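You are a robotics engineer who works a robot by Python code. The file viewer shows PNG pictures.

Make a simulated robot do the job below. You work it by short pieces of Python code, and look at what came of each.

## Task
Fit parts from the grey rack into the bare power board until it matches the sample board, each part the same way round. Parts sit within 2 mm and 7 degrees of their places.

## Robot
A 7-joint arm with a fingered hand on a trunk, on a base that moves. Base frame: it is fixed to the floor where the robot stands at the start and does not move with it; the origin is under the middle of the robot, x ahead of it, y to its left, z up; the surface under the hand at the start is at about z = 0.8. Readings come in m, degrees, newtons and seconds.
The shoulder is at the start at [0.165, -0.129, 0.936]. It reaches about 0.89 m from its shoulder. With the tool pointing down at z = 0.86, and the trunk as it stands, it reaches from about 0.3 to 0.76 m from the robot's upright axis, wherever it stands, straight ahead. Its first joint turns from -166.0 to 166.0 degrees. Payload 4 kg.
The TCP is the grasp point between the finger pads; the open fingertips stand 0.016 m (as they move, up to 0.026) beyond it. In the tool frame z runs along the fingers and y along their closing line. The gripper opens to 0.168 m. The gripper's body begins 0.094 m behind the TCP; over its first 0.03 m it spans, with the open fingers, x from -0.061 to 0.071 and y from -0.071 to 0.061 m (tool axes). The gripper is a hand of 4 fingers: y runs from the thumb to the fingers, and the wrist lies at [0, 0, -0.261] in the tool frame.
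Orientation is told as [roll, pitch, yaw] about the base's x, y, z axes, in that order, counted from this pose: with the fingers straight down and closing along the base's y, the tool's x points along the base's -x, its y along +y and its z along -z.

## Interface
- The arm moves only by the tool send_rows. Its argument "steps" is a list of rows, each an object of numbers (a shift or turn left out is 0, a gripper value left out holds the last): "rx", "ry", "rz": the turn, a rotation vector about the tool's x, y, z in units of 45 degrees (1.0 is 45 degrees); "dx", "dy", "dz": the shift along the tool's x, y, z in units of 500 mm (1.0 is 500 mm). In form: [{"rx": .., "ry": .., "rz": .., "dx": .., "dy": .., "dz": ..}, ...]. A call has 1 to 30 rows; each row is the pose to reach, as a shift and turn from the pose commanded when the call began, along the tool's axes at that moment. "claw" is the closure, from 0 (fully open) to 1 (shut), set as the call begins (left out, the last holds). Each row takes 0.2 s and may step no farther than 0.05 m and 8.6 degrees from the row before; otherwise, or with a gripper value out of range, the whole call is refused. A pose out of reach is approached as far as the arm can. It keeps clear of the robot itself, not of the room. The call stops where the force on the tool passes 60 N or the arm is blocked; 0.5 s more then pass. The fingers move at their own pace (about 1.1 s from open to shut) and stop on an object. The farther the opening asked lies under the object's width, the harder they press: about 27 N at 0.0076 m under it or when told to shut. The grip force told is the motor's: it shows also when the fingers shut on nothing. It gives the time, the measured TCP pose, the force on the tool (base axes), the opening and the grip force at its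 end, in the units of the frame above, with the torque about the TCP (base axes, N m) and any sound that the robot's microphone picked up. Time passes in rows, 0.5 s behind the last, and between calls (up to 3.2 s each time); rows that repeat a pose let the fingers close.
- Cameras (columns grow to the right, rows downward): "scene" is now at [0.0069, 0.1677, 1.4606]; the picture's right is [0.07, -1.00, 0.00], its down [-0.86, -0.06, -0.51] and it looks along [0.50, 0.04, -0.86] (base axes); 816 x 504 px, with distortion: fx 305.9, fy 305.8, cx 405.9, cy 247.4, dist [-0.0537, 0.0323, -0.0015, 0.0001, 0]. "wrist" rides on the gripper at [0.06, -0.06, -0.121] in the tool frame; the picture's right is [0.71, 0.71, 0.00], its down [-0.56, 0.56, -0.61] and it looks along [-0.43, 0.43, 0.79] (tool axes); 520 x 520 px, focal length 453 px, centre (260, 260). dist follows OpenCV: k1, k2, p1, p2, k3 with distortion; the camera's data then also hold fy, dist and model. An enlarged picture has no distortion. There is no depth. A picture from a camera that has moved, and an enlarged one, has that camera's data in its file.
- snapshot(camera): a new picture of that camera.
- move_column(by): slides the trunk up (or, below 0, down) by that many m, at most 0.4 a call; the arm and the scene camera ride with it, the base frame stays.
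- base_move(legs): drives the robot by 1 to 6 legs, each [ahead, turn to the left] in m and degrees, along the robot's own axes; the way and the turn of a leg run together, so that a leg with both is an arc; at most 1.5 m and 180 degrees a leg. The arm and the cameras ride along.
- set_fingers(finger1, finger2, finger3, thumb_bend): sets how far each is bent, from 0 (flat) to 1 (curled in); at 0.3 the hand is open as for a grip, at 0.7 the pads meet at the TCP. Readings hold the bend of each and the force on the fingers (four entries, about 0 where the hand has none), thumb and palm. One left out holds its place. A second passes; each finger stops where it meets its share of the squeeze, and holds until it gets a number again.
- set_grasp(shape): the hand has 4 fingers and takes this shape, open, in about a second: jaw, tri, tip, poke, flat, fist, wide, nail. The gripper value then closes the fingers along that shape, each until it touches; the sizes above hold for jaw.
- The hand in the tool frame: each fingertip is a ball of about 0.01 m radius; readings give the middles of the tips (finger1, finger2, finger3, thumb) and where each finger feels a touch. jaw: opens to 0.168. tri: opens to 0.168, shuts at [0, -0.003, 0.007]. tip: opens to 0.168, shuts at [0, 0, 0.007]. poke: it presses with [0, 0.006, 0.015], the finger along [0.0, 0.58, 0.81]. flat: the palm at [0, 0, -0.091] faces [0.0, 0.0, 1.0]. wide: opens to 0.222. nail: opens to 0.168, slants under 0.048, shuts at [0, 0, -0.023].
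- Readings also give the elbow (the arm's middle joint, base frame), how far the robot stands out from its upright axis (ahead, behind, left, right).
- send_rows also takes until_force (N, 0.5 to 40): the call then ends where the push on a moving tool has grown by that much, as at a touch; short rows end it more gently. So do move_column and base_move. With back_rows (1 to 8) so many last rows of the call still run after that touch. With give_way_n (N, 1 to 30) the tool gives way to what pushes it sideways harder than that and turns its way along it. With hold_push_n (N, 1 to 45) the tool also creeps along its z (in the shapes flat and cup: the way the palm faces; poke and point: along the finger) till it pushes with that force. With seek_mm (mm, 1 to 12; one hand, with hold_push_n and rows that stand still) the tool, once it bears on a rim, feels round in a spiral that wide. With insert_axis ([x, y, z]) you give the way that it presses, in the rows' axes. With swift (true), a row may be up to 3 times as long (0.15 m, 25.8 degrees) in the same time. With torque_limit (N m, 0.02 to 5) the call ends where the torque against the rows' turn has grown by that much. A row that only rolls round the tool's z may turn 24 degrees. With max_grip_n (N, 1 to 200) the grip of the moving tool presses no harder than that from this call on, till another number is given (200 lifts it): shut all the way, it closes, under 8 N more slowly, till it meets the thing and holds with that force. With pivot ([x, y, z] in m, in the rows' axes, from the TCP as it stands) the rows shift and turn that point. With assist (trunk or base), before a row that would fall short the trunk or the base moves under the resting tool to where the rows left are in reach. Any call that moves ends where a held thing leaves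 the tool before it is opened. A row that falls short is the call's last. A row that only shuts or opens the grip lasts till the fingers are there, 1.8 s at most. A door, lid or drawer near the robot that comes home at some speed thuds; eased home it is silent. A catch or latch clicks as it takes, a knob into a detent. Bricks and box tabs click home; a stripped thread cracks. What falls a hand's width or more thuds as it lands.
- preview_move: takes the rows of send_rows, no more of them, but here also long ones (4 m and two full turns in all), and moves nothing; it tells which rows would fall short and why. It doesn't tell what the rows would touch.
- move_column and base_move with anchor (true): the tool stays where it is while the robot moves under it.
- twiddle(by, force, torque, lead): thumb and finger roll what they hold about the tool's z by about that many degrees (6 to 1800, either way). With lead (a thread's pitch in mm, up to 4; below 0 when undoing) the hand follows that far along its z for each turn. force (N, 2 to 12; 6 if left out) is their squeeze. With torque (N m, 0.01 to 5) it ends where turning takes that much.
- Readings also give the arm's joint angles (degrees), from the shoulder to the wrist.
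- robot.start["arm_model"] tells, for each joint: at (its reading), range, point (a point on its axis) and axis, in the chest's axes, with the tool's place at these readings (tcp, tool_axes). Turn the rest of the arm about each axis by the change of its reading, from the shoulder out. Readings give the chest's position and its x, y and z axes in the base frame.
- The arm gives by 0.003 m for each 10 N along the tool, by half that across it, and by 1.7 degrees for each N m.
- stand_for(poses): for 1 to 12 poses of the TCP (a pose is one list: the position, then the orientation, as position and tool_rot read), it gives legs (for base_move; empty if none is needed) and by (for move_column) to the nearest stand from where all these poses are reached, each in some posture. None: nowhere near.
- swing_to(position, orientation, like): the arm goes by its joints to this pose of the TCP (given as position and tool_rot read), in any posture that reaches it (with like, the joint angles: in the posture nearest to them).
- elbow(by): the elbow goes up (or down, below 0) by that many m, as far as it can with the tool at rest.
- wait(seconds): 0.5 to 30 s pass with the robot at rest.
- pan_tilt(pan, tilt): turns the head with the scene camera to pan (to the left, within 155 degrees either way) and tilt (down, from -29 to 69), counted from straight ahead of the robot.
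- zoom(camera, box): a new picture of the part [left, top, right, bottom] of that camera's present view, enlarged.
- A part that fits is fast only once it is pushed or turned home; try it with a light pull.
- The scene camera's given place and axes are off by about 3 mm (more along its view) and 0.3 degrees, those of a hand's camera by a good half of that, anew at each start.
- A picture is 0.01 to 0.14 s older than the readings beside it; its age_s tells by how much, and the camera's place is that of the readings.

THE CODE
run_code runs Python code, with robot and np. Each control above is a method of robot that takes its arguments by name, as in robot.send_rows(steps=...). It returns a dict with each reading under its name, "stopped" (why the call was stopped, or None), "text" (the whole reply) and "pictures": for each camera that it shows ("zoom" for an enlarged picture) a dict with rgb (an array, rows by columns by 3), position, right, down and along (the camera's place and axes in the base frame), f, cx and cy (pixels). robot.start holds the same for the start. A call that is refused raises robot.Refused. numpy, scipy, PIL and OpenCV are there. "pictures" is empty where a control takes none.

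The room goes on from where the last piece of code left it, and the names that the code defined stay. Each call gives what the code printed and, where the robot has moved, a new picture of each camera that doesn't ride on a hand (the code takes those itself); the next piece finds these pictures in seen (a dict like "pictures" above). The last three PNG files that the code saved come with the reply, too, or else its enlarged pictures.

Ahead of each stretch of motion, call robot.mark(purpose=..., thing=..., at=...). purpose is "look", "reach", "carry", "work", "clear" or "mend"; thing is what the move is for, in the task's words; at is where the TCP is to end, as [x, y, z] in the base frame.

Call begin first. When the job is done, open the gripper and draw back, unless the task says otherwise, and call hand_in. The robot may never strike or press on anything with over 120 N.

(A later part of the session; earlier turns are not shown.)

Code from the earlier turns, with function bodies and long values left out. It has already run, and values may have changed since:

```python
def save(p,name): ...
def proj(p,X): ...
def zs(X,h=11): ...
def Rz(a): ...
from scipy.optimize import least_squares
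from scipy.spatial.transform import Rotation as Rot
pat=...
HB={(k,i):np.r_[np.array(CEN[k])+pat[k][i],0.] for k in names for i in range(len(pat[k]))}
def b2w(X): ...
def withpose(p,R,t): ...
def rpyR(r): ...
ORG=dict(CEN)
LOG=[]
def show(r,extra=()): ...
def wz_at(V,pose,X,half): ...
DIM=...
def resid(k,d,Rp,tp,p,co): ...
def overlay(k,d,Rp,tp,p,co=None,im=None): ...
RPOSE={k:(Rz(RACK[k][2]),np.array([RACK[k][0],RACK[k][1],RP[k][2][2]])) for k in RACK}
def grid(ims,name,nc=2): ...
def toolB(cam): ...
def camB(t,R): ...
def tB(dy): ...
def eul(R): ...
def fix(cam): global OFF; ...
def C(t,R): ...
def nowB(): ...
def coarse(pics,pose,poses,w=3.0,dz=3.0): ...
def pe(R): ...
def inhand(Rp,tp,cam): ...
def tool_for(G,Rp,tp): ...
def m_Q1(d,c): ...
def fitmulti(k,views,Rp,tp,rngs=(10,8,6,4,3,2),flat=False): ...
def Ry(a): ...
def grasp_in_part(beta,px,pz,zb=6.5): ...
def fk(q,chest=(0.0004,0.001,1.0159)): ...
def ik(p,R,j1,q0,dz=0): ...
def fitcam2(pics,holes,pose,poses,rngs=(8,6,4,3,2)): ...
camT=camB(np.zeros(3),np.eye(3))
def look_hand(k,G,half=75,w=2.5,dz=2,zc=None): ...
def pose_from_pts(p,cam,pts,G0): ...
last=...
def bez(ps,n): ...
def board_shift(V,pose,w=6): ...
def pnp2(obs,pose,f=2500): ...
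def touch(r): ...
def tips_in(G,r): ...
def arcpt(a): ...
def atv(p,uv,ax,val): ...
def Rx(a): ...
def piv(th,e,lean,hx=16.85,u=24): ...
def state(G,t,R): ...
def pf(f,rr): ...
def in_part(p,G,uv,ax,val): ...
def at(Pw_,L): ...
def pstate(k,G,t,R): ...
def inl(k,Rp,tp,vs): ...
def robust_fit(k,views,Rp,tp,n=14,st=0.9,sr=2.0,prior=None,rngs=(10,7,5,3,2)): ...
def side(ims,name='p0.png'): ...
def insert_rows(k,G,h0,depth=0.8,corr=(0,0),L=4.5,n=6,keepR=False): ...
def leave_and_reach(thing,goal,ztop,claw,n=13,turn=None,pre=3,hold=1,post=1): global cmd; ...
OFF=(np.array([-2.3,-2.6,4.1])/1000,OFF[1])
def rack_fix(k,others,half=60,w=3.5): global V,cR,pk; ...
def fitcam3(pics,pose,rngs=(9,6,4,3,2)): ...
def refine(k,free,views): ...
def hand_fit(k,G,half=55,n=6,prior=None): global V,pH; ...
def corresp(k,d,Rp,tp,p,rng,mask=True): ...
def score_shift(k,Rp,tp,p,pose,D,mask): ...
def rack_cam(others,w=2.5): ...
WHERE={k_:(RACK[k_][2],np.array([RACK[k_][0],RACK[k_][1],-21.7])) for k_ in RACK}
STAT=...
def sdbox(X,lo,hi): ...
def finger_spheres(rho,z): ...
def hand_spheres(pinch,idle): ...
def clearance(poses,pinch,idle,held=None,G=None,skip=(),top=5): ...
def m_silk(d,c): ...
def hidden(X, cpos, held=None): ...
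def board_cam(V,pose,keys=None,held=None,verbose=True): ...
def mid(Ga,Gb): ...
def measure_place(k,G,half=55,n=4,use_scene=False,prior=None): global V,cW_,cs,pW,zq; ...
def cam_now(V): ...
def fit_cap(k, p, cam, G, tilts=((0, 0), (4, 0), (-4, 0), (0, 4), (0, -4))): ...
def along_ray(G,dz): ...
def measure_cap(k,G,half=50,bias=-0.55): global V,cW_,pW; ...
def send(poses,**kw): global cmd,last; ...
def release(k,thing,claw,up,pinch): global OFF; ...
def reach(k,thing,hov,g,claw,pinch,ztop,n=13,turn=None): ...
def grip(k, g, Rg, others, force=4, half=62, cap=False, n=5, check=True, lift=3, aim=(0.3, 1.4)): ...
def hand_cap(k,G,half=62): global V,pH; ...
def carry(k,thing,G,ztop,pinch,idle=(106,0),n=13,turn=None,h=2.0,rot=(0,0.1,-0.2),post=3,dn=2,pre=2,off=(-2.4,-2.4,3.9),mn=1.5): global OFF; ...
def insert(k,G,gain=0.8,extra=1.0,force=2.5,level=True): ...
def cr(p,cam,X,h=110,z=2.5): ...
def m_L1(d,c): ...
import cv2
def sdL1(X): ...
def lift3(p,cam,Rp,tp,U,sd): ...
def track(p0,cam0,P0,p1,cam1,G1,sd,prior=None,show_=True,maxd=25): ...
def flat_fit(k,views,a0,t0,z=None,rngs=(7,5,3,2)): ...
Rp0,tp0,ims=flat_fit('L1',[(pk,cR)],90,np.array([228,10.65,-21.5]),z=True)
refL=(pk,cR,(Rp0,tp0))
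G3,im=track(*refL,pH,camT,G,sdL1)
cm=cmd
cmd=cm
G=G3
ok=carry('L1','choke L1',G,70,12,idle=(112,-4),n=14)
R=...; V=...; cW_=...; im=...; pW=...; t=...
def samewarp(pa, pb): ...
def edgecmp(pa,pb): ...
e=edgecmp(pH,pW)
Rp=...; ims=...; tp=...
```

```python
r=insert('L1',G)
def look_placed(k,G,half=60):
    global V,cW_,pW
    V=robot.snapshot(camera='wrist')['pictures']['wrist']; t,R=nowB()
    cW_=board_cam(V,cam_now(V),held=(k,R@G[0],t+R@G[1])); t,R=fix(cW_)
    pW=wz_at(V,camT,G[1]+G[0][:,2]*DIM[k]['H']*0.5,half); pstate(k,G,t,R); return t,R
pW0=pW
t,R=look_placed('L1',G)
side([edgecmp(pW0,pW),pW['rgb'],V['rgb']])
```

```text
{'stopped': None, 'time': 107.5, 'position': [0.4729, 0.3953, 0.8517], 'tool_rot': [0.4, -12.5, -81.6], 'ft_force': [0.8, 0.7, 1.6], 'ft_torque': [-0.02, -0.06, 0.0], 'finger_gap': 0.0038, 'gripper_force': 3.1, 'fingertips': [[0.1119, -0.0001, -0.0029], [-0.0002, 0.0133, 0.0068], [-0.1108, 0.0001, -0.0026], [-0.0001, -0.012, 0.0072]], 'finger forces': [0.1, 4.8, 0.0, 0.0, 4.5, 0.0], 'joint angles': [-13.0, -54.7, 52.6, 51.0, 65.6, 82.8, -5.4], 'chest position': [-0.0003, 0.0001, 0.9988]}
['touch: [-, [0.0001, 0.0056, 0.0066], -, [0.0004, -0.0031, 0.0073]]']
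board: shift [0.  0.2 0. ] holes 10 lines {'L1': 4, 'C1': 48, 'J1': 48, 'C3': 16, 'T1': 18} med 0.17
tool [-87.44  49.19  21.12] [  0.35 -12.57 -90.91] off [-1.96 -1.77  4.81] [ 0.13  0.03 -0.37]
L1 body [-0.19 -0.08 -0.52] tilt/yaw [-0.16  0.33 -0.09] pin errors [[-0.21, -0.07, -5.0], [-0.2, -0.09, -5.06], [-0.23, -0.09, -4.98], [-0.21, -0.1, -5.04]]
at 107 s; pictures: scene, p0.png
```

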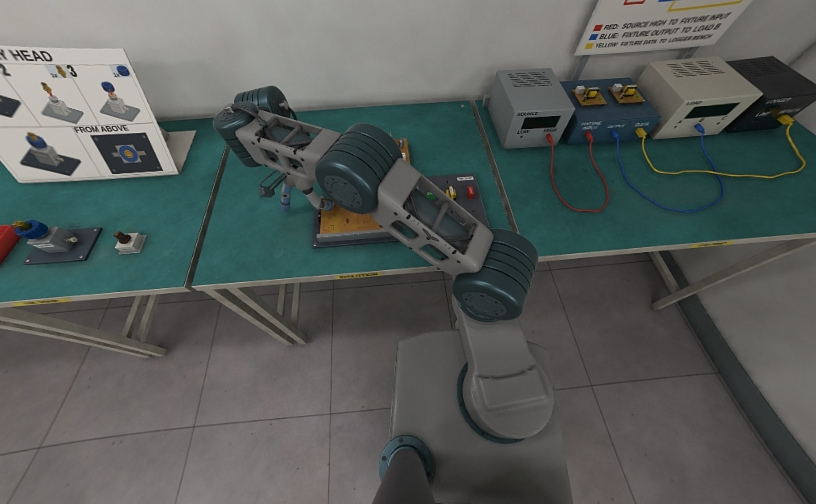

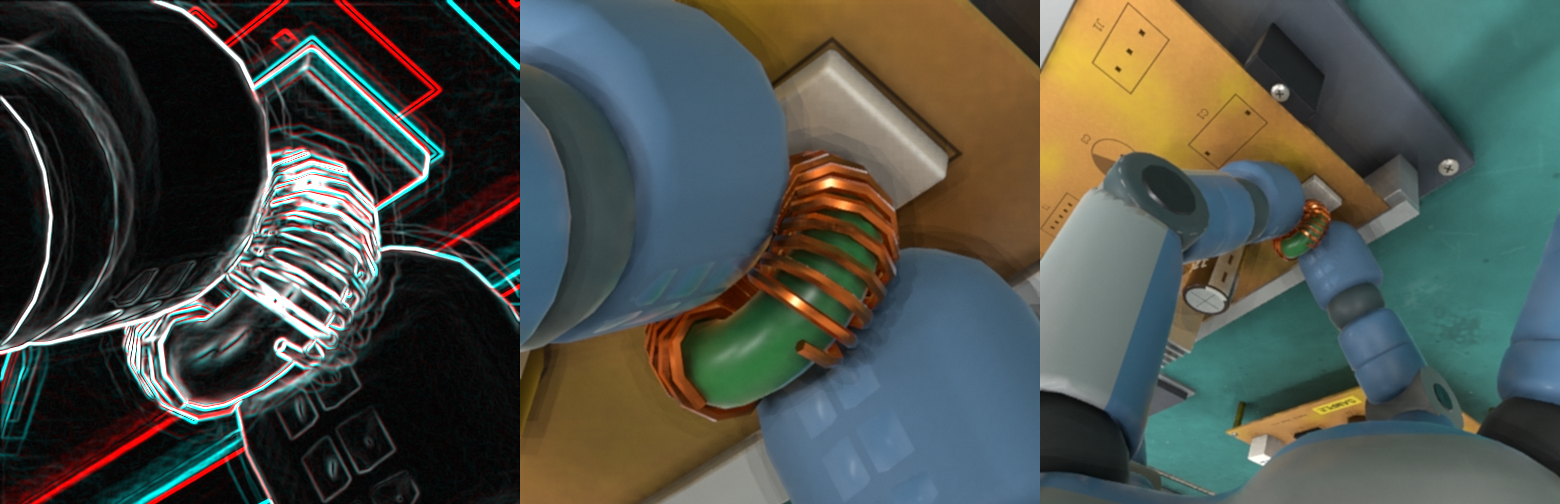

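```python
def chk(t,R,pinch,idle,skip=(),top=5):
    global cmd
    cm=cmd; cmd=C(t+[0,0,6],R)
    try: return clearance([C(t,R)],pinch,idle,skip=skip,top=top)
    finally: cmd=cm
WHERE['L1']=(0,np.r_[ORG['L1'],0.])
for bh in (18,20):
    print('ball',bh)
    gT=np.array([228,62,-21.7+bh+7]); chk(gT,tB(-90),28,(124,-12)); chk(gT,tB(-90),22.3,(102,2.5),skip=('T1',))
    pT=np.array([0,0,bh+7.]); chk(pT,tB(-180),22.3,(102,2.5)); chk(pT,tB(-180),28,(124,-12))
print(STAT)
```

```text
ball 18
clearance [(('f2', 'T1'), (2.9, 0)), (('th', 'T1'), (2.9, 0)), (('f2', 'foam'), (8.0, 0)), (('th', 'foam'), (8.0, 0)), (('f2', 'table'), (18.0, 0))]
clearance [(('f2', 'foam'), (8.0, 0)), (('th', 'foam'), (8.0, 0)), (('f2', 'table'), (18.0, 0)), (('th', 'table'), (18.0, 0)), (('f1', 'table'), (22.5, 0))]
clearance [(('f2', 'board'), (8.0, 0)), (('th', 'board'), (8.0, 0)), (('f1', 'railF'), (21.9, 0)), (('f2', 'C4'), (23.4, 0)), (('f1', 'Q1'), (26.1, 0))]
clearance [(('f2', 'board'), (8.0, 0)), (('th', 'board'), (8.0, 0)), (('f2', 'C4'), (21.7, 0)), (('th', 'C2'), (24.8, 0)), (('f2', 'clampR'), (28.4, 0))]
ball 20
clearance [(('f2', 'T1'), (2.9, 0)), (('th', 'T1'), (2.9, 0)), (('f2', 'foam'), (10.0, 0)), (('th', 'foam'), (10.0, 0)), (('f2', 'table'), (20.0, 0))]
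clearance [(('f2', 'foam'), (10.0, 0)), (('th', 'foam'), (10.0, 0)), (('f2', 'table'), (20.0, 0)), (('th', 'table'), (20.0, 0)), (('f1', 'table'), (24.5, 0))]
clearance [(('f2', 'board'), (10.0, 0)), (('th', 'board'), (10.0, 0)), (('f1', 'railF'), (23.1, 0)), (('f2', 'C4'), (23.9, 0)), (('th', 'C2'), (26.6, 0))]
clearance [(('f2', 'board'), (10.0, 0)), (('th', 'board'), (10.0, 0)), (('f2', 'C4'), (22.2, 0)), (('th', 'C2'), (24.8, 0)), (('f2', 'clampR'), (29.6, 0))]
{'table': ([-400, -133, -60], [700, 600, -31.7]), 'foam': ([150, -68, -40], [306, 140, -21.7]), 'board': ([-106, -40, -20], [64, 70, 0]), 'railN': ([-112, -47, -24], [70, -39.5, 3]), 'railF': ([-112, 69.5, -24], [70, 77, 3]), 'plate': ([-131, -59, -32], [89, 89, -23.7]), 'clampR': ([64, 3, -24], [70, 28, 2]), 'clampL': ([-112, 3, -24], [-106, 28, 2]), 'sample': ([-38, 172, -32], [132, 283, -6]), 'sparts': ([-30, 183, -6], [122, 272, 29.5])}
at 107 s; pictures: none, as the robot has not moved
```

```python
release('L1','choke L1',0.895,24,17.5)
k='T1'; Rg=tB(-90); g=np.array([228,62,-21.7+19+7])
if reach(k,'transformer T1',(g+[0,0,27],Rg),g,0.774,28,62,n=13):
    t,R=rack_fix(k,['J1','C1','K1','C3'],half=75)
    zq=zs(b2w([-22,15,10]),60); save(zq['rgb'],'p1.png') if False else None
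    from PIL import Image; Image.fromarray(zq['rgb']).save('p1.png')
```

```text
[]
released [0.7, 0.4, -0.3] 0.0176 None
clearance [(('f2', 'T1'), (14.4, 14)), (('th', 'T1'), (14.4, 14)), (('f2', 'L1'), (14.5, 0)), (('th', 'C2'), (16.0, 2)), (('th', 'Q1'), (17.4, 4))]
{'stopped': None, 'time': 113.3, 'position': [0.5376, 0.0846, 0.8638], 'tool_rot': [0.1, -0.3, -80.6], 'ft_force': [0.3, 0.6, -0.1], 'ft_torque': [0.02, -0.01, -0.03], 'finger_gap': 0.0379, 'gripper_force': 0.1, 'fingertips': [[0.1242, -0.0003, -0.0116], [-0.0005, 0.0277, 0.0078], [-0.1233, 0.0004, -0.0124], [0.0006, -0.0282, 0.0075]], 'finger forces': [0.0, 0.0, 0.1, 0.0, 0.0, 0.0], 'joint angles': [75.1, -112.4, 62.4, 27.7, 63.2, 89.8, -35.4], 'chest position': [-0.0003, 0.0, 0.9988]}
shift [-1.74 -0.54  0.02] e 0.26 ['T1', 'J1', 'C1']
tool [229.52  62.29  31.05] [  0.29  -0.29 -89.75] off [-1.77 -4.05  3.85] [-0.1  -0.3  -0.12]
at 113 s; pictures: scene, p0.png, p1.png
```

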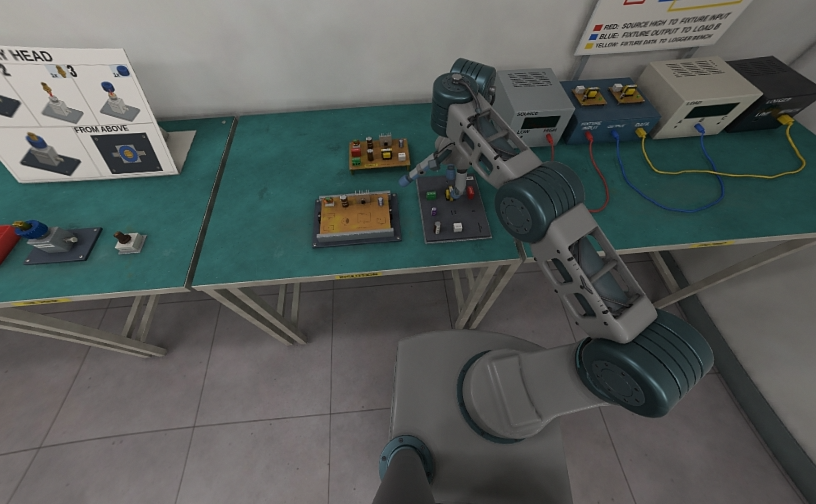

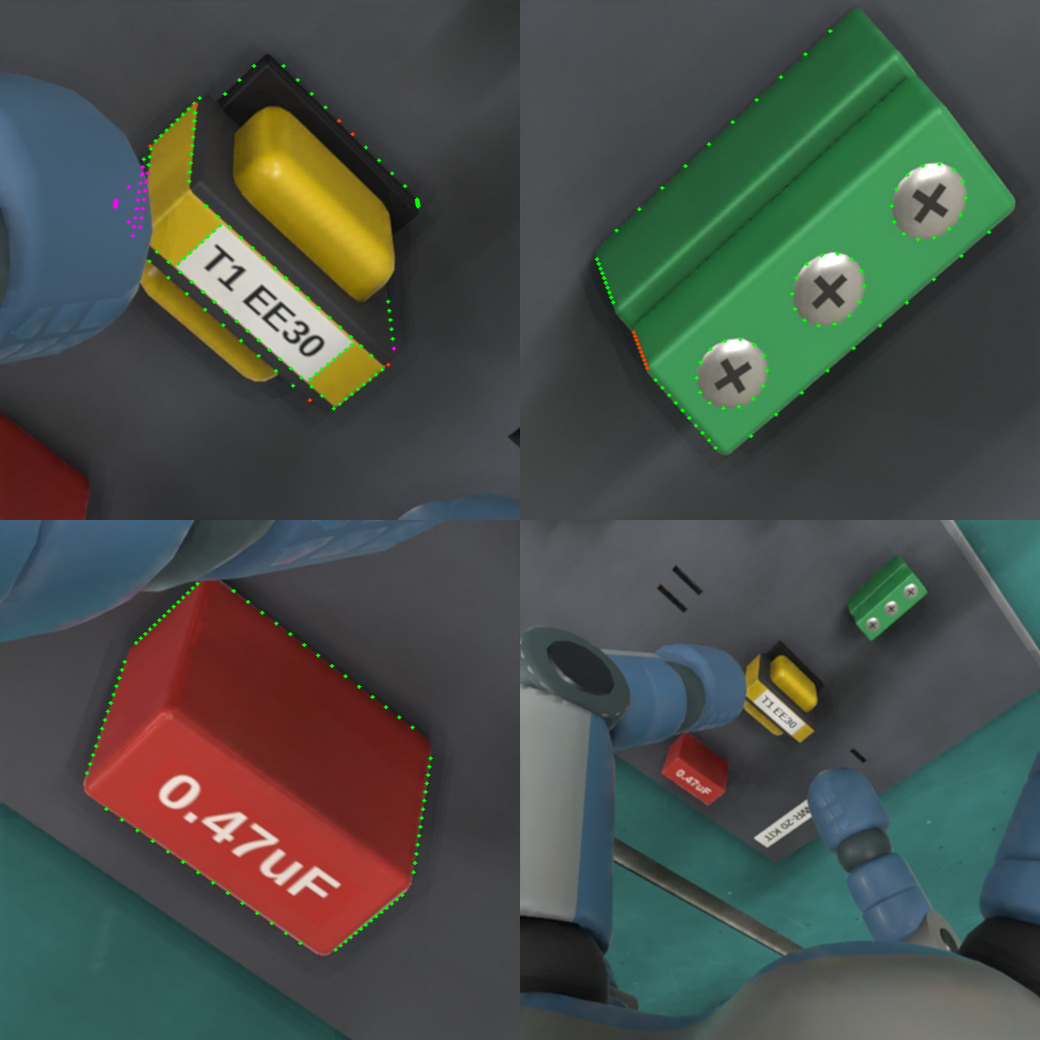

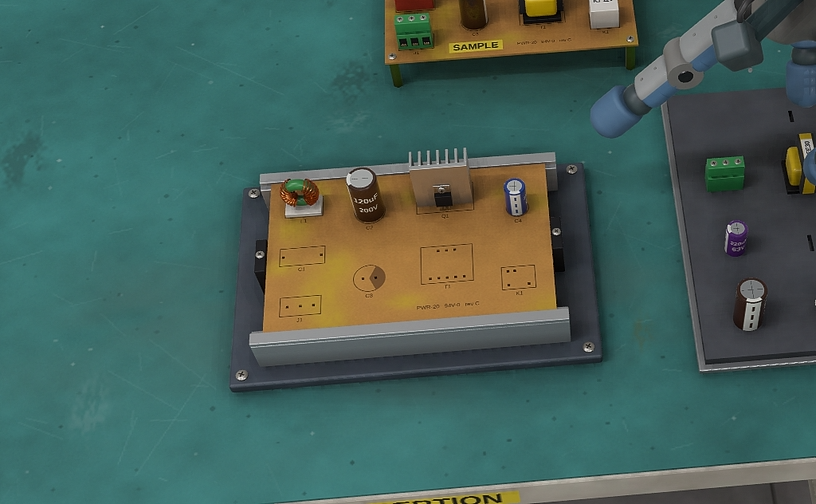

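```python
G=grip('T1',g,Rg,['J1','C1','K1','C3'],force=4,half=85,lift=3)
if G is not None: G=hand_fit('T1',G,half=85)
```

```text
down [1.1, 0.0, -0.2] None
shift [-0.58 -0.01  0.95] e 0.33 ['T1', 'J1', 'C1']
tool [228.69  60.38   3.92] [ -0.27   0.21 -89.75] off [-1.93 -4.48  3.47] [0.06 0.01 0.13]
off by [ 0.39 -0.22 -0.38]
{'stopped': None, 'time': 116.8, 'position': [0.5351, 0.0867, 0.8404], 'tool_rot': [-0.3, 0.3, -80.5], 'ft_force': [0.9, -0.1, 0.2], 'ft_torque': [0.04, -0.01, 0.0], 'finger_gap': 0.0261, 'gripper_force': 4.4, 'fingertips': [[0.1076, 0.0001, 0.0003], [0.0002, 0.0231, 0.0065], [-0.111, 0.0004, -0.0021], [0.0004, -0.022, 0.0065]], 'finger forces': [0.1, 4.3, 0.0, 0.0, 4.3, 0.0], 'joint angles': [77.6, -114.5, 67.9, 22.1, 63.6, 90.5, -36.2], 'chest position': [-0.0002, 0.0001, 0.9988], 'bend': [0.2, 0.64, 0.16, 0.64]}
['touch: [-, [0.0002, 0.015, 0.007], -, [0.0, -0.015, 0.006]]']
scores [70, 70, 70, 70, 69, 40]
in hand [-0.36  1.36 27.06] [-0.64 -0.21  1.23] [ 0.74 -0.7   0.14] [array([21.7,  0.4, 20.8]), array([-23.7,   0.3,  20.4])]
at 117 s; pictures: scene, p1.png, p0.png
```

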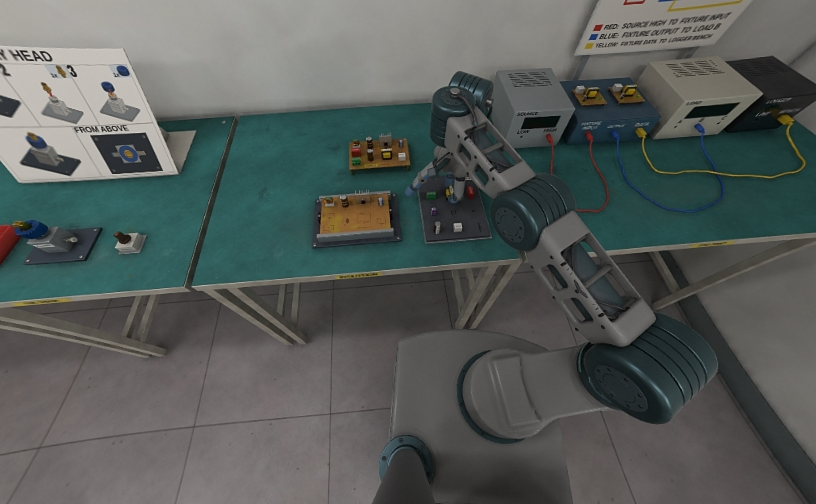

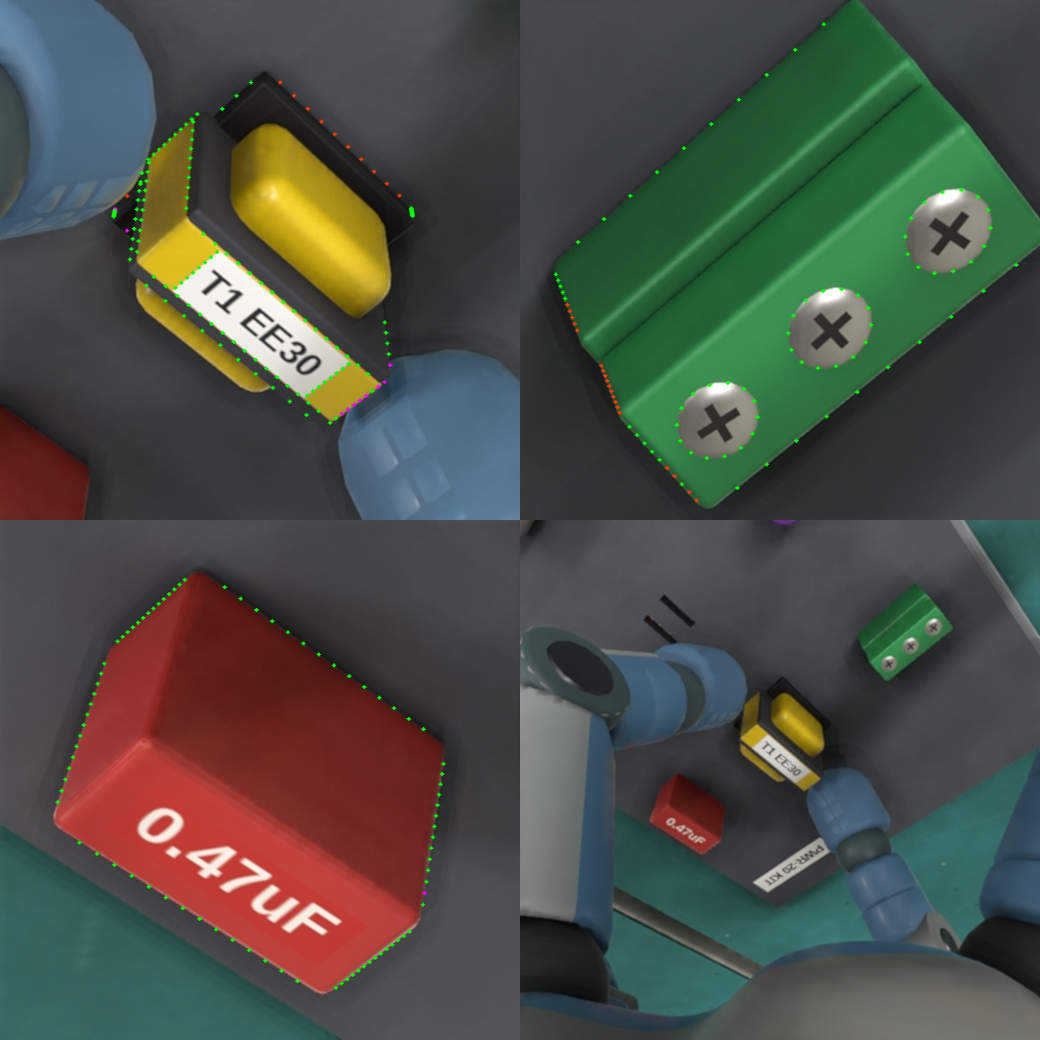

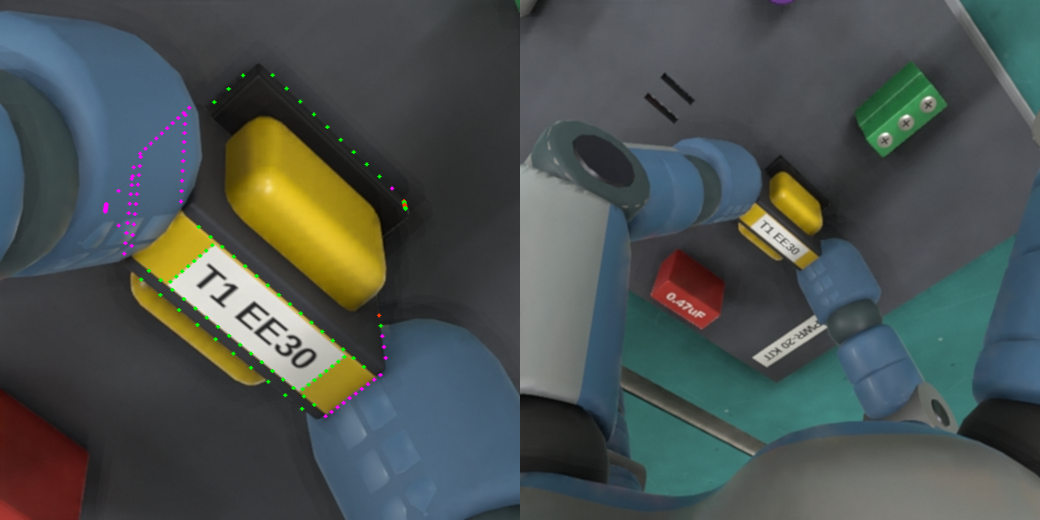

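```python
def sdT1(X):
    d=DIM['T1'];Y=X.reshape(-1,3)
    return np.min([sdbox(Y,[-d['a'],-d['b'],d['z0']],[d['a'],d['b'],d['H']]),sdbox(Y,[-10,-12.5,7],[10,12.5,20.3]),sdbox(Y,[-d['pa'],-d['pb'],0],[d['pa'],d['pb'],3])],0).reshape(X.shape[:-1])
Rp0,tp0,ims=flat_fit('T1',[(pk,cR)],90,RPOSE['T1'][1],z=True)
refT=(pk,cR,(Rp0,tp0))
G2,im=track(*refT,pH,camT,G,sdT1)
print(G2[1].round(2),(G2[1]-G[1]).round(2),np.degrees(Rot.from_matrix(G2[0]@G[0].T).as_rotvec()).round(2),tips_in(G2,last))
print('before grip in hand',inhand(Rp0,tp0,cR)[1].round(2))
zq=zs(b2w([228,62,-8]),10)
side([im,zq['rgb']])
```

```text
T1 [227.99  61.99 -21.84] 89.72 score 107.66555289767084
n 28 median err 0.04
[-0.13  1.47 27.38] [0.22 0.12 0.32] [0.04 0.91 0.22] [array([21.6,  0.6, 21.1]), array([-23.8,   0.3,  20.7])]
before grip in hand [ 0.6   1.74 25.83]
at 117 s; pictures: p0.png
```

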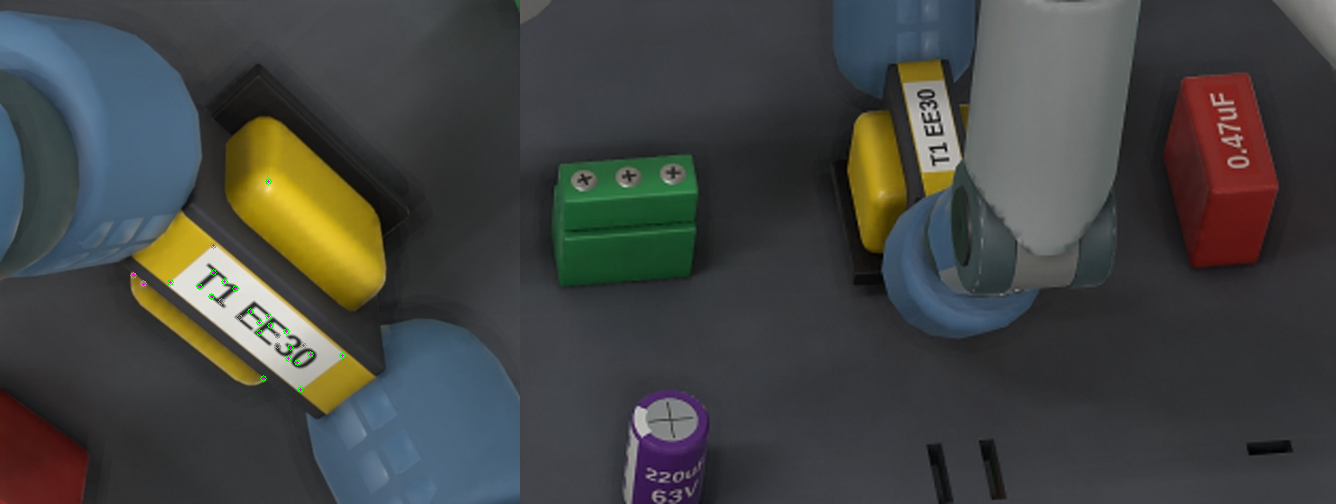

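```python
G=G2
V=robot.snapshot(camera='wrist')['pictures']['wrist']; pn=camB(*nowB())
pics={o:wz_at(V,pn,RPOSE[o][1]+[0,0,DIM[o]['H']/2],55) for o in ('J1','C1')}
d=coarse(pics,pn,RPOSE,2); cc,e,ims=fitcam3(pics,(pn[0],pn[1]-d)); t,R=toolB(cc); print(e,t.round(2),eul(R).round(2),nowB()[0].round(2))
print('part',(t+R@G[1]).round(2),pe(R@G[0]))
p2=wz_at(V,camT,G[1]+G[0][:,2]*12,85); G3,im=track(*refT,p2,camT,G,sdT1); print((G3[1]-G[1]).round(2))
print([ (np.array(l[1]['position'])*1000).round(1) for l in LOG[-3:]])
print(last['text'])
```

```text
0.2540358032322868 [228.85  61.36   5.51] [ -0.36   0.26 -89.78] [228.38  60.56   6.92]
part [228.86  62.65 -22.11] [ 0.25  0.86 89.61]
n 28 median err 0.04
[-0.06  0.09  0.07]
[array([537.6,  84.6, 863.8]), array([535.2,  84.7, 837. ]), array([535.1,  86.7, 840.4])]
time: 116.8
position: [0.5351, 0.0867, 0.8404]
tool_rot: [-0.3, 0.3, -80.5]
ft_force: [0.9, -0.1, 0.2]
ft_torque: [0.04, -0.01, 0.0]
finger_gap: 0.0261
gripper_force: 4.4
shape: tip
bend: [0.2, 0.64, 0.16, 0.64]
finger forces: [0.1, 4.3, 0.0, 0.0, 4.3, 0.0]
fingertips: [[0.1076, 0.0001, 0.0003], [0.0002, 0.0231, 0.0065], [-0.111, 0.0004, -0.0021], [0.0004, -0.022, 0.0065]]
touch: [-, [0.0002, 0.015, 0.007], -, [0.0, -0.015, 0.006]]
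joint angles: [77.6, -114.5, 67.9, 22.1, 63.6, 90.5, -36.2]
elbow: [0.2997, -0.007, 1.0643]
joints allow a turn about the tool's z of: [220.0, -260.0]
trunk travel left (down, up): [-0.482, 0.108]
robot x, y, heading: [-0.0022, 0.004, 0.1]
stands out: [0.608, 0.255, 0.267, 0.267]
chest position: [-0.0002, 0.0001, 0.9988]
chest axes: [[1.0, 0.0, -0.0001], [0.0, 1.0, -0.0001], [0.0001, 0.0001, 1.0]]
head pan, tilt: [4.0, 59.6]
at 117 s; pictures: 807_zoom.png, 808_zoom.png, 809_zoom.png
```

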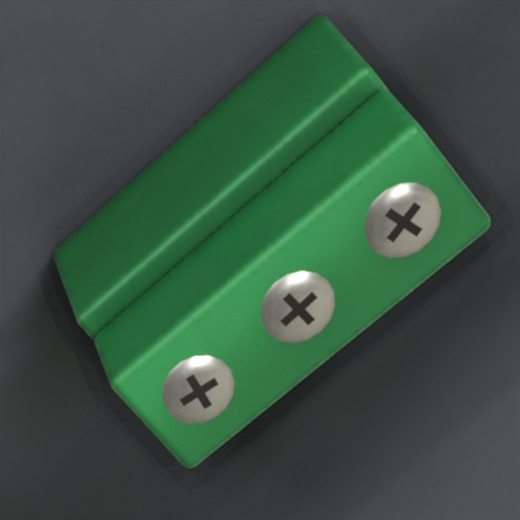

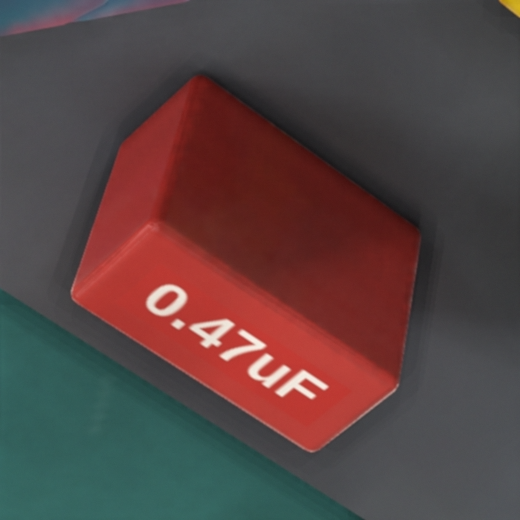

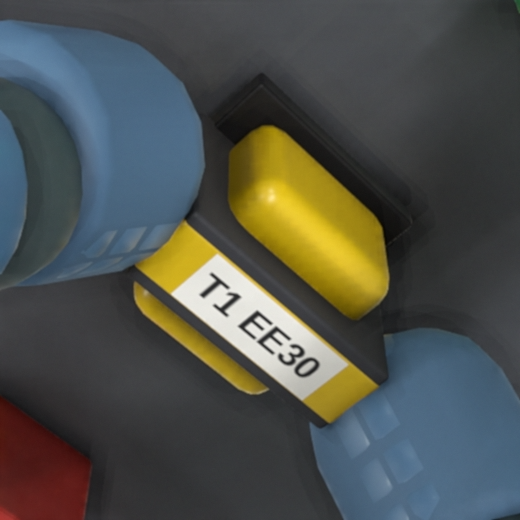

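```python
t,R=nowB()
robot.mark(purpose='carry',thing='transformer T1',at=list(map(float,b2w([0,0,27]))))
r=send([C(t+[0,0,d],R) for d in (1.5,4,7)]); show(r,('bend',)); touch(r)
V=robot.snapshot(camera='wrist')['pictures']['wrist']
p2=wz_at(V,camT,G[1]+G[0][:,2]*12,85); G3,im=track(*refT,p2,camT,G,sdT1,maxd=60); print((G3[1]-G[1]).round(2),np.degrees(Rot.from_matrix(G3[0]@G[0].T).as_rotvec()).round(2),tips_in(G3,last))
side([im,V['rgb']])
```

```text
{'stopped': None, 'time': 117.7, 'position': [0.5359, 0.0858, 0.8472], 'tool_rot': [-0.3, 0.3, -80.5], 'ft_force': [-0.7, -0.3, -0.1], 'ft_torque': [0.0, 0.04, -0.02], 'finger_gap': 0.0262, 'gripper_force': 4.3, 'fingertips': [[0.1076, 0.0001, 0.0003], [0.0002, 0.0231, 0.0065], [-0.1135, -0.0001, -0.0041], [0.0004, -0.022, 0.0065]], 'finger forces': [0.1, 4.4, 0.0, 0.0, 4.5, 0.1], 'joint angles': [77.0, -113.9, 66.4, 23.6, 63.3, 90.5, -35.8], 'chest position': [-0.0003, 0.0, 0.9988], 'bend': [0.2, 0.64, 0.13, 0.64]}
['touch: [-, [0.0, 0.0152, 0.0071], -, [0.0, -0.0155, 0.0057]]']
n 28 median err 0.03
[-0.05 -0.04  0.05] [ 0.   -0.09 -0.01] [array([21.6,  0.6, 21.2]), array([-23.8,   0.3,  20.8])]
at 118 s; pictures: scene, p0.png
```

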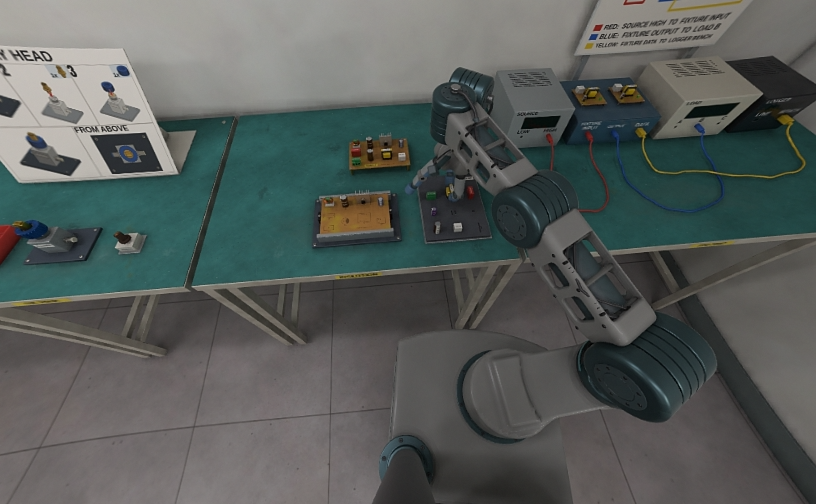

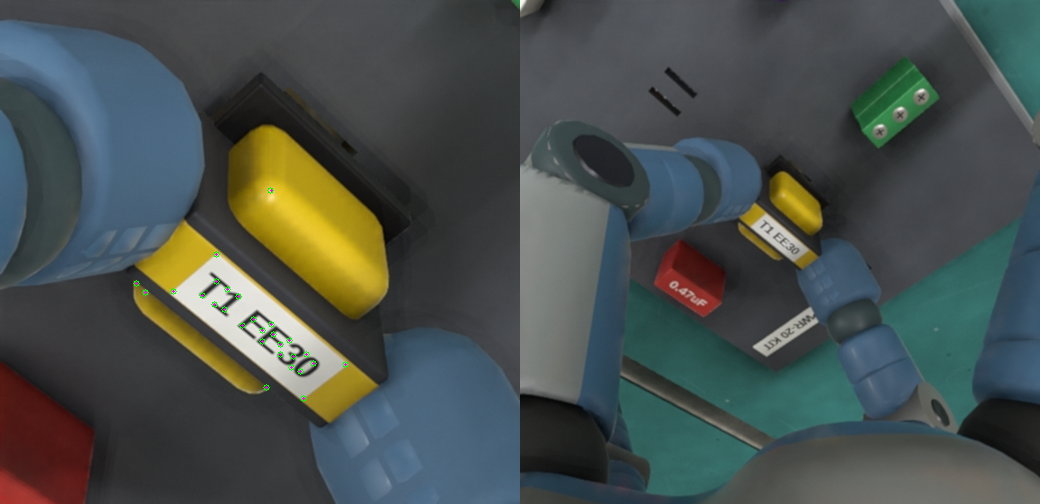

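```python
G=G3
def measure_track(k,G,ref,sd,half,pose_prior=None):
    global V,cW_,pW
    t,R=look_placed(k,G,half)
    G2,im=track(*ref,pW,camT,G,sd)
    print('in hand',G2[1].round(2),(G2[1]-G[1]).round(2),np.degrees(Rot.from_matrix(G2[0]@G[0].T).as_rotvec()).round(2),tips_in(G2,last))
    pstate(k,G2,t,R); side([im,V['rgb']]); return G2
ok=carry('T1','transformer T1',G,58,22.5,idle=(107,0),n=13,pre=1)
if ok: G2=measure_track('T1',G,refT,sdT1,85)
```

```text
clearance [(('part', 'C4'), (9.4, 9)), (('part', 'board'), (10.4, 13)), (('th', 'board'), (16.7, 16)), (('f2', 'board'), (17.1, 16)), (('part', 'clampR'), (24.0, 8))]
{'stopped': None, 'time': 121.5, 'position': [0.4369, 0.3085, 0.8658], 'tool_rot': [0.6, 0.3, -169.9], 'ft_force': [0.7, -0.6, 0.0], 'ft_torque': [0.0, 0.03, 0.05], 'finger_gap': 0.0262, 'gripper_force': 4.1, 'fingertips': [[0.1076, 0.0001, 0.0003], [0.0002, 0.0231, 0.0065], [-0.1135, -0.0001, -0.0041], [0.0004, -0.022, 0.0065]], 'finger forces': [0.1, 4.5, 0.0, 0.1, 4.4, 0.0], 'joint angles': [41.3, -108.8, 61.3, 29.3, 70.9, 89.4, 76.6], 'chest position': [-0.0002, 0.0002, 0.9983], 'bend': [0.2, 0.64, 0.13, 0.64]}
['touch: [-, [-0.0005, 0.0151, 0.0068], -, [0.0, -0.015, 0.0059]]']
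board: shift [-1.6  0.6  0. ] holes 1 lines {'J1': 20, 'C3': 0, 'T1': 11, 'K1': 0} med 0.03
tool [-0.58 -0.76 33.52] [   0.59    0.21 -179.2 ] off [-3.1  -3.63  3.56] [-0.06 -0.03 -0.  ]
T1 body [ 1.14 -0.82  6.02] tilt/yaw [ 0.12 -0.08  0.2 ] pin errors [[1.03, -0.69, 1.5], [1.1, -0.67, 1.51], [1.16, -0.66, 1.53], [1.05, -0.98, 1.45], [1.12, -0.97, 1.46], [1.18, -0.96, 1.47], [1.25, -0.94, 1.48], [1.31, -0.93, 1.49]]
n 28 median err 0.07
in hand [-0.3   1.64 27.63] [-0.12  0.2   0.19] [-0.23 -0.18 -0.09] [array([21.5,  0.6, 21.3]), array([-23.9,   0.4,  21.1])]
T1 body [ 1.34 -0.94  5.83] tilt/yaw [-0.06 -0.32  0.28] pin errors [[1.24, -0.83, 1.26], [1.31, -0.81, 1.29], [1.37, -0.78, 1.32], [1.29, -1.13, 1.24], [1.35, -1.11, 1.28], [1.42, -1.09, 1.31], [1.48, -1.07, 1.34], [1.55, -1.05, 1.37]]
at 122 s; pictures: scene, p0.png
```

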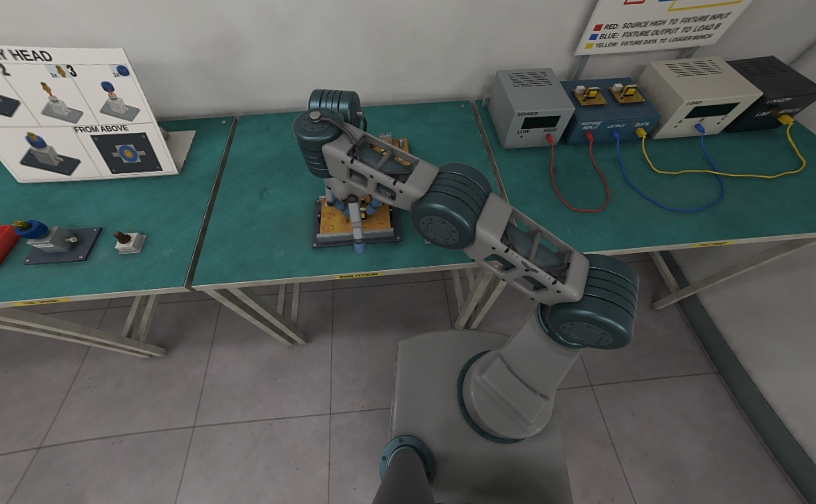

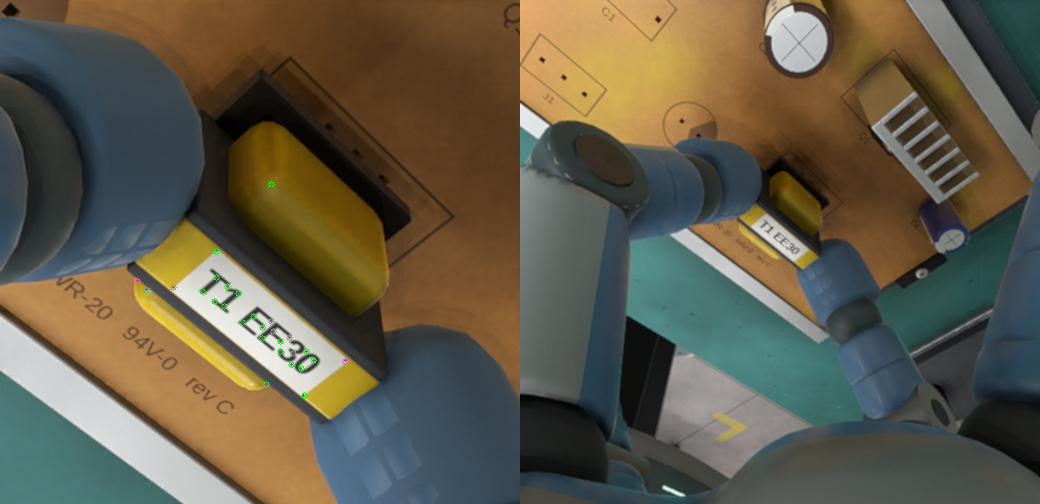

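```python
q=withpose(V,*cW_); im=cv2.resize(V['rgb'],(1040,1040),interpolation=cv2.INTER_CUBIC)
for (n_,i),X in HB.items():
    u=proj(q,X)*2+0.5
    if 0<u[0]<1040 and 0<u[1]<1040: cv2.circle(im,tuple(u.round().astype(int)),7,(0,255,0),1)
Image.fromarray(im).save('p0.png')
```

```text
at 122 s; pictures: p0.png
```

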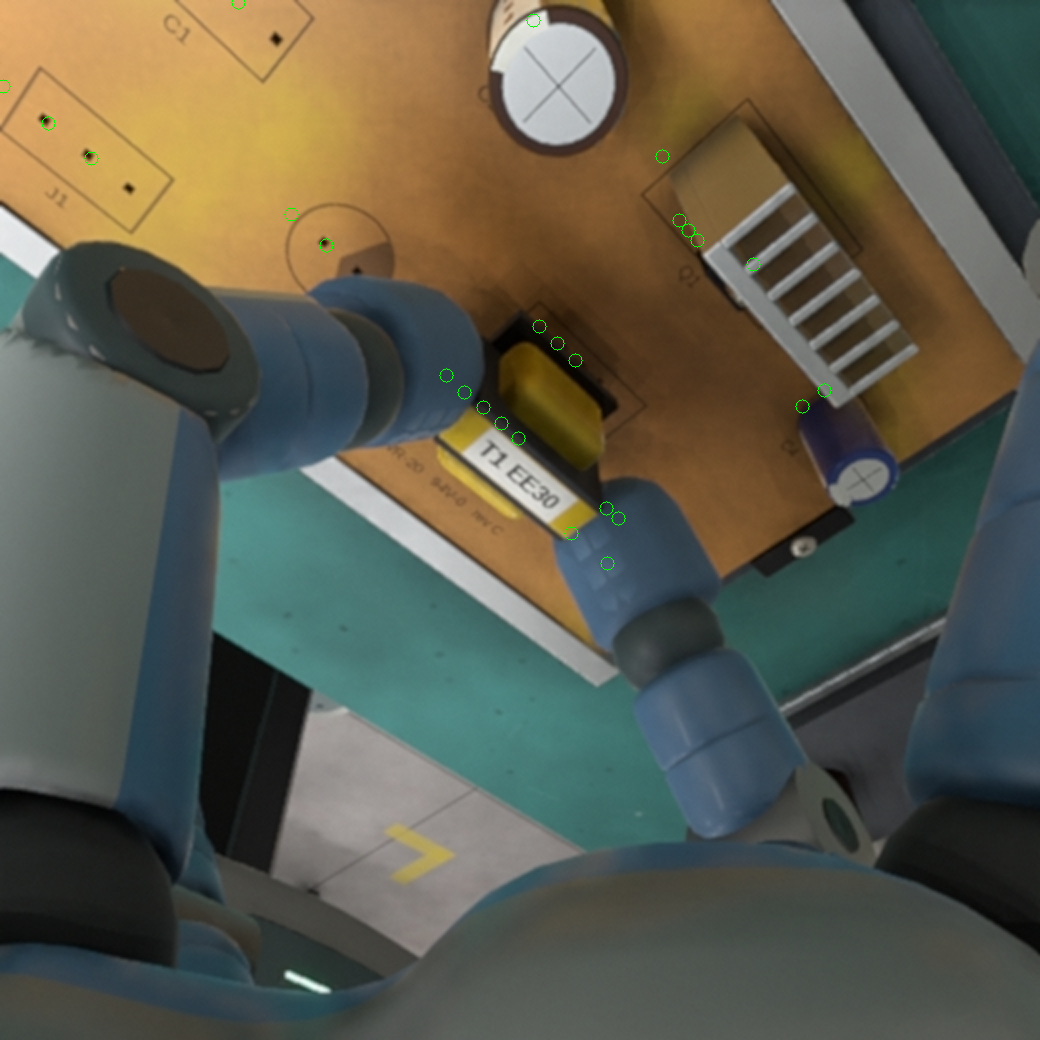

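```python
for (p_,R_),r in LOG[-16:]:
    print(r['time'],((np.array(r['position'])-p_)*1000).round(1),np.degrees(Rot.from_matrix(rpyR(r['tool_rot'])@R_.T).as_rotvec()).round(2),r['stopped'],r.get('robot x, y, heading'),r['joint angles'])
print(last['text'])
```

```text
83.8 [-1.9 -2.   2.1] [-0.17  0.02  0.06] None [-0.0022, 0.004, 0.1] [41.0, -68.0, 34.6, 82.5, 0.4, 62.7, 107.2]
85.8 [-1.2 -0.9  1.4] [-0.17  0.02  0.06] None [-0.0022, 0.004, 0.1] [41.0, -68.0, 34.1, 82.6, 0.4, 63.1, 107.3]
90.0 [-1.3 -1.   2.6] [ 0.02  0.06 -0.33] None [-0.0022, 0.004, 0.1] [15.9, -73.8, 37.1, 71.4, 1.4, 71.0, 47.6]
92.2 [-0.9 -1.9  1.5] [0.08 0.   0.02] None [-0.0022, 0.004, 0.1] [16.2, -74.0, 37.6, 71.9, 1.3, 69.8, 47.1]
94.2 [-0.8 -1.1  1.6] [ 0.03 -0.31  0.02] None [-0.0022, 0.004, 0.1] [14.5, -72.3, 35.0, 70.2, 1.6, 74.2, 46.7]
97.5 [-1.9 -2.   2.9] [ 0.18 -0.15 -0.26] None [-0.0022, 0.004, 0.1] [48.9, -87.7, 7.1, 118.6, 8.4, 42.6, -66.5]
98.8 [-1.7 -1.1  1.6] [-0.13  0.23  0.07] None [-0.0022, 0.004, 0.1] [48.7, -87.6, 10.4, 120.8, 8.2, 37.3, -66.2]
100.7 [-0.8 -0.6  1.3] [-0.13  0.23  0.07] None [-0.0022, 0.004, 0.1] [48.6, -87.5, 9.3, 120.4, 8.4, 38.9, -66.5]
105.2 [-2.  -0.7  1.2] [-0.17 -0.11 -0.14] None [-0.0022, 0.004, 0.1] [-16.8, -50.4, 50.2, 54.0, 65.5, 82.0, -5.7]
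107.5 [-2.5 -1.   0.7] [ 0.21 -0.01 -0.18] None [-0.0022, 0.004, 0.1] [-13.0, -54.7, 52.6, 51.0, 65.6, 82.8, -5.4]
109.8 [-2.7 -0.9  1.7] [ 0.09  0.17 -0.33] None [-0.0022, 0.004, 0.1] [-20.5, -45.5, 46.4, 57.5, 64.5, 82.4, -6.0]
113.3 [-0.8 -3.1  1.9] [-0.15 -0.12 -0.1 ] None [-0.0022, 0.004, 0.1] [75.1, -112.4, 62.4, 27.7, 63.2, 89.8, -35.4]
114.6 [-1.3 -4.   1.9] [0.13 0.14 0.25] None [-0.0022, 0.004, 0.1] [77.9, -114.7, 68.6, 21.4, 63.7, 90.5, -36.4]
116.8 [-1.6 -2.3  2.3] [0.14 0.05 0.25] None [-0.0022, 0.004, 0.1] [77.6, -114.5, 67.9, 22.1, 63.6, 90.5, -36.2]
117.7 [-0.8 -3.2  2.1] [0.14 0.05 0.25] None [-0.0022, 0.004, 0.1] [77.0, -113.9, 66.4, 23.6, 63.3, 90.5, -35.8]
121.5 [-4.1  4.   1.1] [-0.06 -0.13  0.17] None [-0.0022, 0.004, 0.1] [41.3, -108.8, 61.3, 29.3, 70.9, 89.4, 76.6]
time: 121.5
position: [0.4369, 0.3085, 0.8658]
tool_rot: [0.6, 0.3, -169.9]
ft_force: [0.7, -0.6, 0.0]
ft_torque: [0.0, 0.03, 0.05]
finger_gap: 0.0262
gripper_force: 4.1
shape: tip
bend: [0.2, 0.64, 0.13, 0.64]
finger forces: [0.1, 4.5, 0.0, 0.1, 4.4, 0.0]
fingertips: [[0.1076, 0.0001, 0.0003], [0.0002, 0.0231, 0.0065], [-0.1135, -0.0001, -0.0041], [0.0004, -0.022, 0.0065]]
touch: [-, [-0.0005, 0.0151, 0.0068], -, [0.0, -0.015, 0.0059]]
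joint angles: [41.3, -108.8, 61.3, 29.3, 70.9, 89.4, 76.6]
elbow: [0.2796, 0.1187, 1.0947]
joints allow a turn about the tool's z of: [100.0, -310.0]
trunk travel left (down, up): [-0.482, 0.108]
robot x, y, heading: [-0.0022, 0.004, 0.1]
stands out: [0.557, 0.255, 0.404, 0.267]
chest position: [-0.0002, 0.0002, 0.9983]
chest axes: [[1.0, 0.0, -0.0001], [0.0, 1.0, -0.0003], [0.0001, 0.0003, 1.0]]
head pan, tilt: [4.0, 59.6]
at 122 s; pictures: none, as the robot has not moved
```

```python
s=robot.snapshot(camera='wrist'); print(s['text'][:1500]); print(cmd[0])
for j in robot.start['arm_model']['joints'] if isinstance(robot.start['arm_model'],dict) and 'joints' in robot.start['arm_model'] else [robot.start['arm_model']]: print(j)
print([ (r['time'],r['elbow']) for _,r in LOG[-16:]])
Image.fromarray(s['pictures']['wrist']['rgb']).save('p0.png')
```

```text
taken
[0.441  0.3045 0.8647]
{'at': [50.85, -87.42, -15.75, 92.23, 0.02, 103.52, -53.44], 'range': [[-164.0, 164.0], [-135.0, 135.0], [-84.0, 118.0], [2.0, 147.0], [-84.0, 84.0], [-115.0, 115.0], [-172.0, 172.0]], 'point': [[0.06, 0.0, -0.1597], [0.1648, -0.1287, -0.0797], [0.1648, -0.1287, 0.0001], [0.1354, -0.1505, 0.2622], [0.2938, -0.033, 0.3467], [0.3523, 0.0104, 0.3642], [0.3523, 0.0104, 0.2942]], 'axis': [[0.0, 0.0, -1.0], [0.0, 0.0, -1.0], [-0.5959, 0.8031, 0.0], [-0.5959, 0.8031, 0.0], [0.1877, 0.1393, -0.9723], [-0.5957, 0.8032, 0.0001], [0.0, 0.0001, -1.0]], 'slides': [False, False, False, False, False, False, False], 'tcp': [0.3523, 0.0104, 0.1034], 'tool_axes': [[-1.0, 0.0, 0.0], [0.0, 1.0, 0.0001], [0.0, 0.0001, -1.0]]}
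[(83.8, [0.3457, -0.029, 1.1943]), (85.8, [0.341, -0.0313, 1.1991]), (90.0, [0.3192, 0.113, 1.1843]), (92.2, [0.3205, 0.1123, 1.1804]), (94.2, [0.3166, 0.1112, 1.1882]), (97.5, [0.222, -0.0842, 1.2505]), (98.8, [0.2345, -0.0705, 1.2484]), (100.7, [0.235, -0.0743, 1.2464]), (105.2, [0.3071, 0.2556, 1.1416]), (107.5, [0.3096, 0.2471, 1.1279]), (109.8, [0.3028, 0.2537, 1.1542]), (113.3, [0.301, -0.0109, 1.0881]), (114.6, [0.3016, -0.0079, 1.0605]), (116.8, [0.2997, -0.007, 1.0643]), (117.7, [0.2996, -0.0117, 1.0718]), (121.5, [0.2796, 0.1187, 1.0947])]
at 122 s; pictures: p0.png
```

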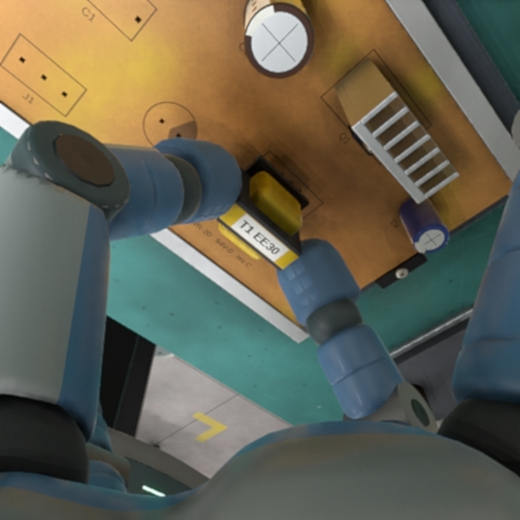

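```python
OFF=(np.array(last['position'])-cmd[0]+np.array([-0.6,-0.7,2.8])/1000,OFF[1])
G2=measure_track('T1',G,refT,sdT1,85)
grid(board_cam.ims,'p1.png',3)
```

```text
board: shift [-1.  -0.6  0. ] holes 6 lines {'C1': 19, 'J1': 48, 'C3': 26, 'T1': 18, 'K1': 0} med 0.11
tool [-6.78 -1.58 31.6 ] [   0.46    0.19 -179.21] off [-4.89  2.37  1.64] [ 0.06  0.01 -0.02]
T1 body [-5.13 -1.65  3.94] tilt/yaw [0.1  0.04 0.18] pin errors [[-5.32, -1.37, -0.6], [-5.19, -1.36, -0.59], [-5.06, -1.35, -0.59], [-5.36, -1.95, -0.64], [-5.23, -1.94, -0.64], [-5.1, -1.93, -0.63], [-4.97, -1.92, -0.62], [-4.84, -1.91, -0.62]]
n 28 median err 0.08
in hand [-0.36  1.69 27.72] [-0.18  0.26  0.28] [-0.26 -0.21 -0.1 ] [array([21.5,  0.6, 21.4]), array([-23.9,   0.5,  21.2])]
T1 body [-4.87 -1.83  3.66] tilt/yaw [-0.11 -0.22  0.28] pin errors [[-5.05, -1.57, -0.94], [-4.92, -1.55, -0.91], [-4.79, -1.54, -0.88], [-5.06, -2.16, -0.94], [-4.92, -2.14, -0.91], [-4.79, -2.12, -0.88], [-4.66, -2.11, -0.85], [-4.53, -2.09, -0.82]]
at 122 s; pictures: p0.png, p1.png
```

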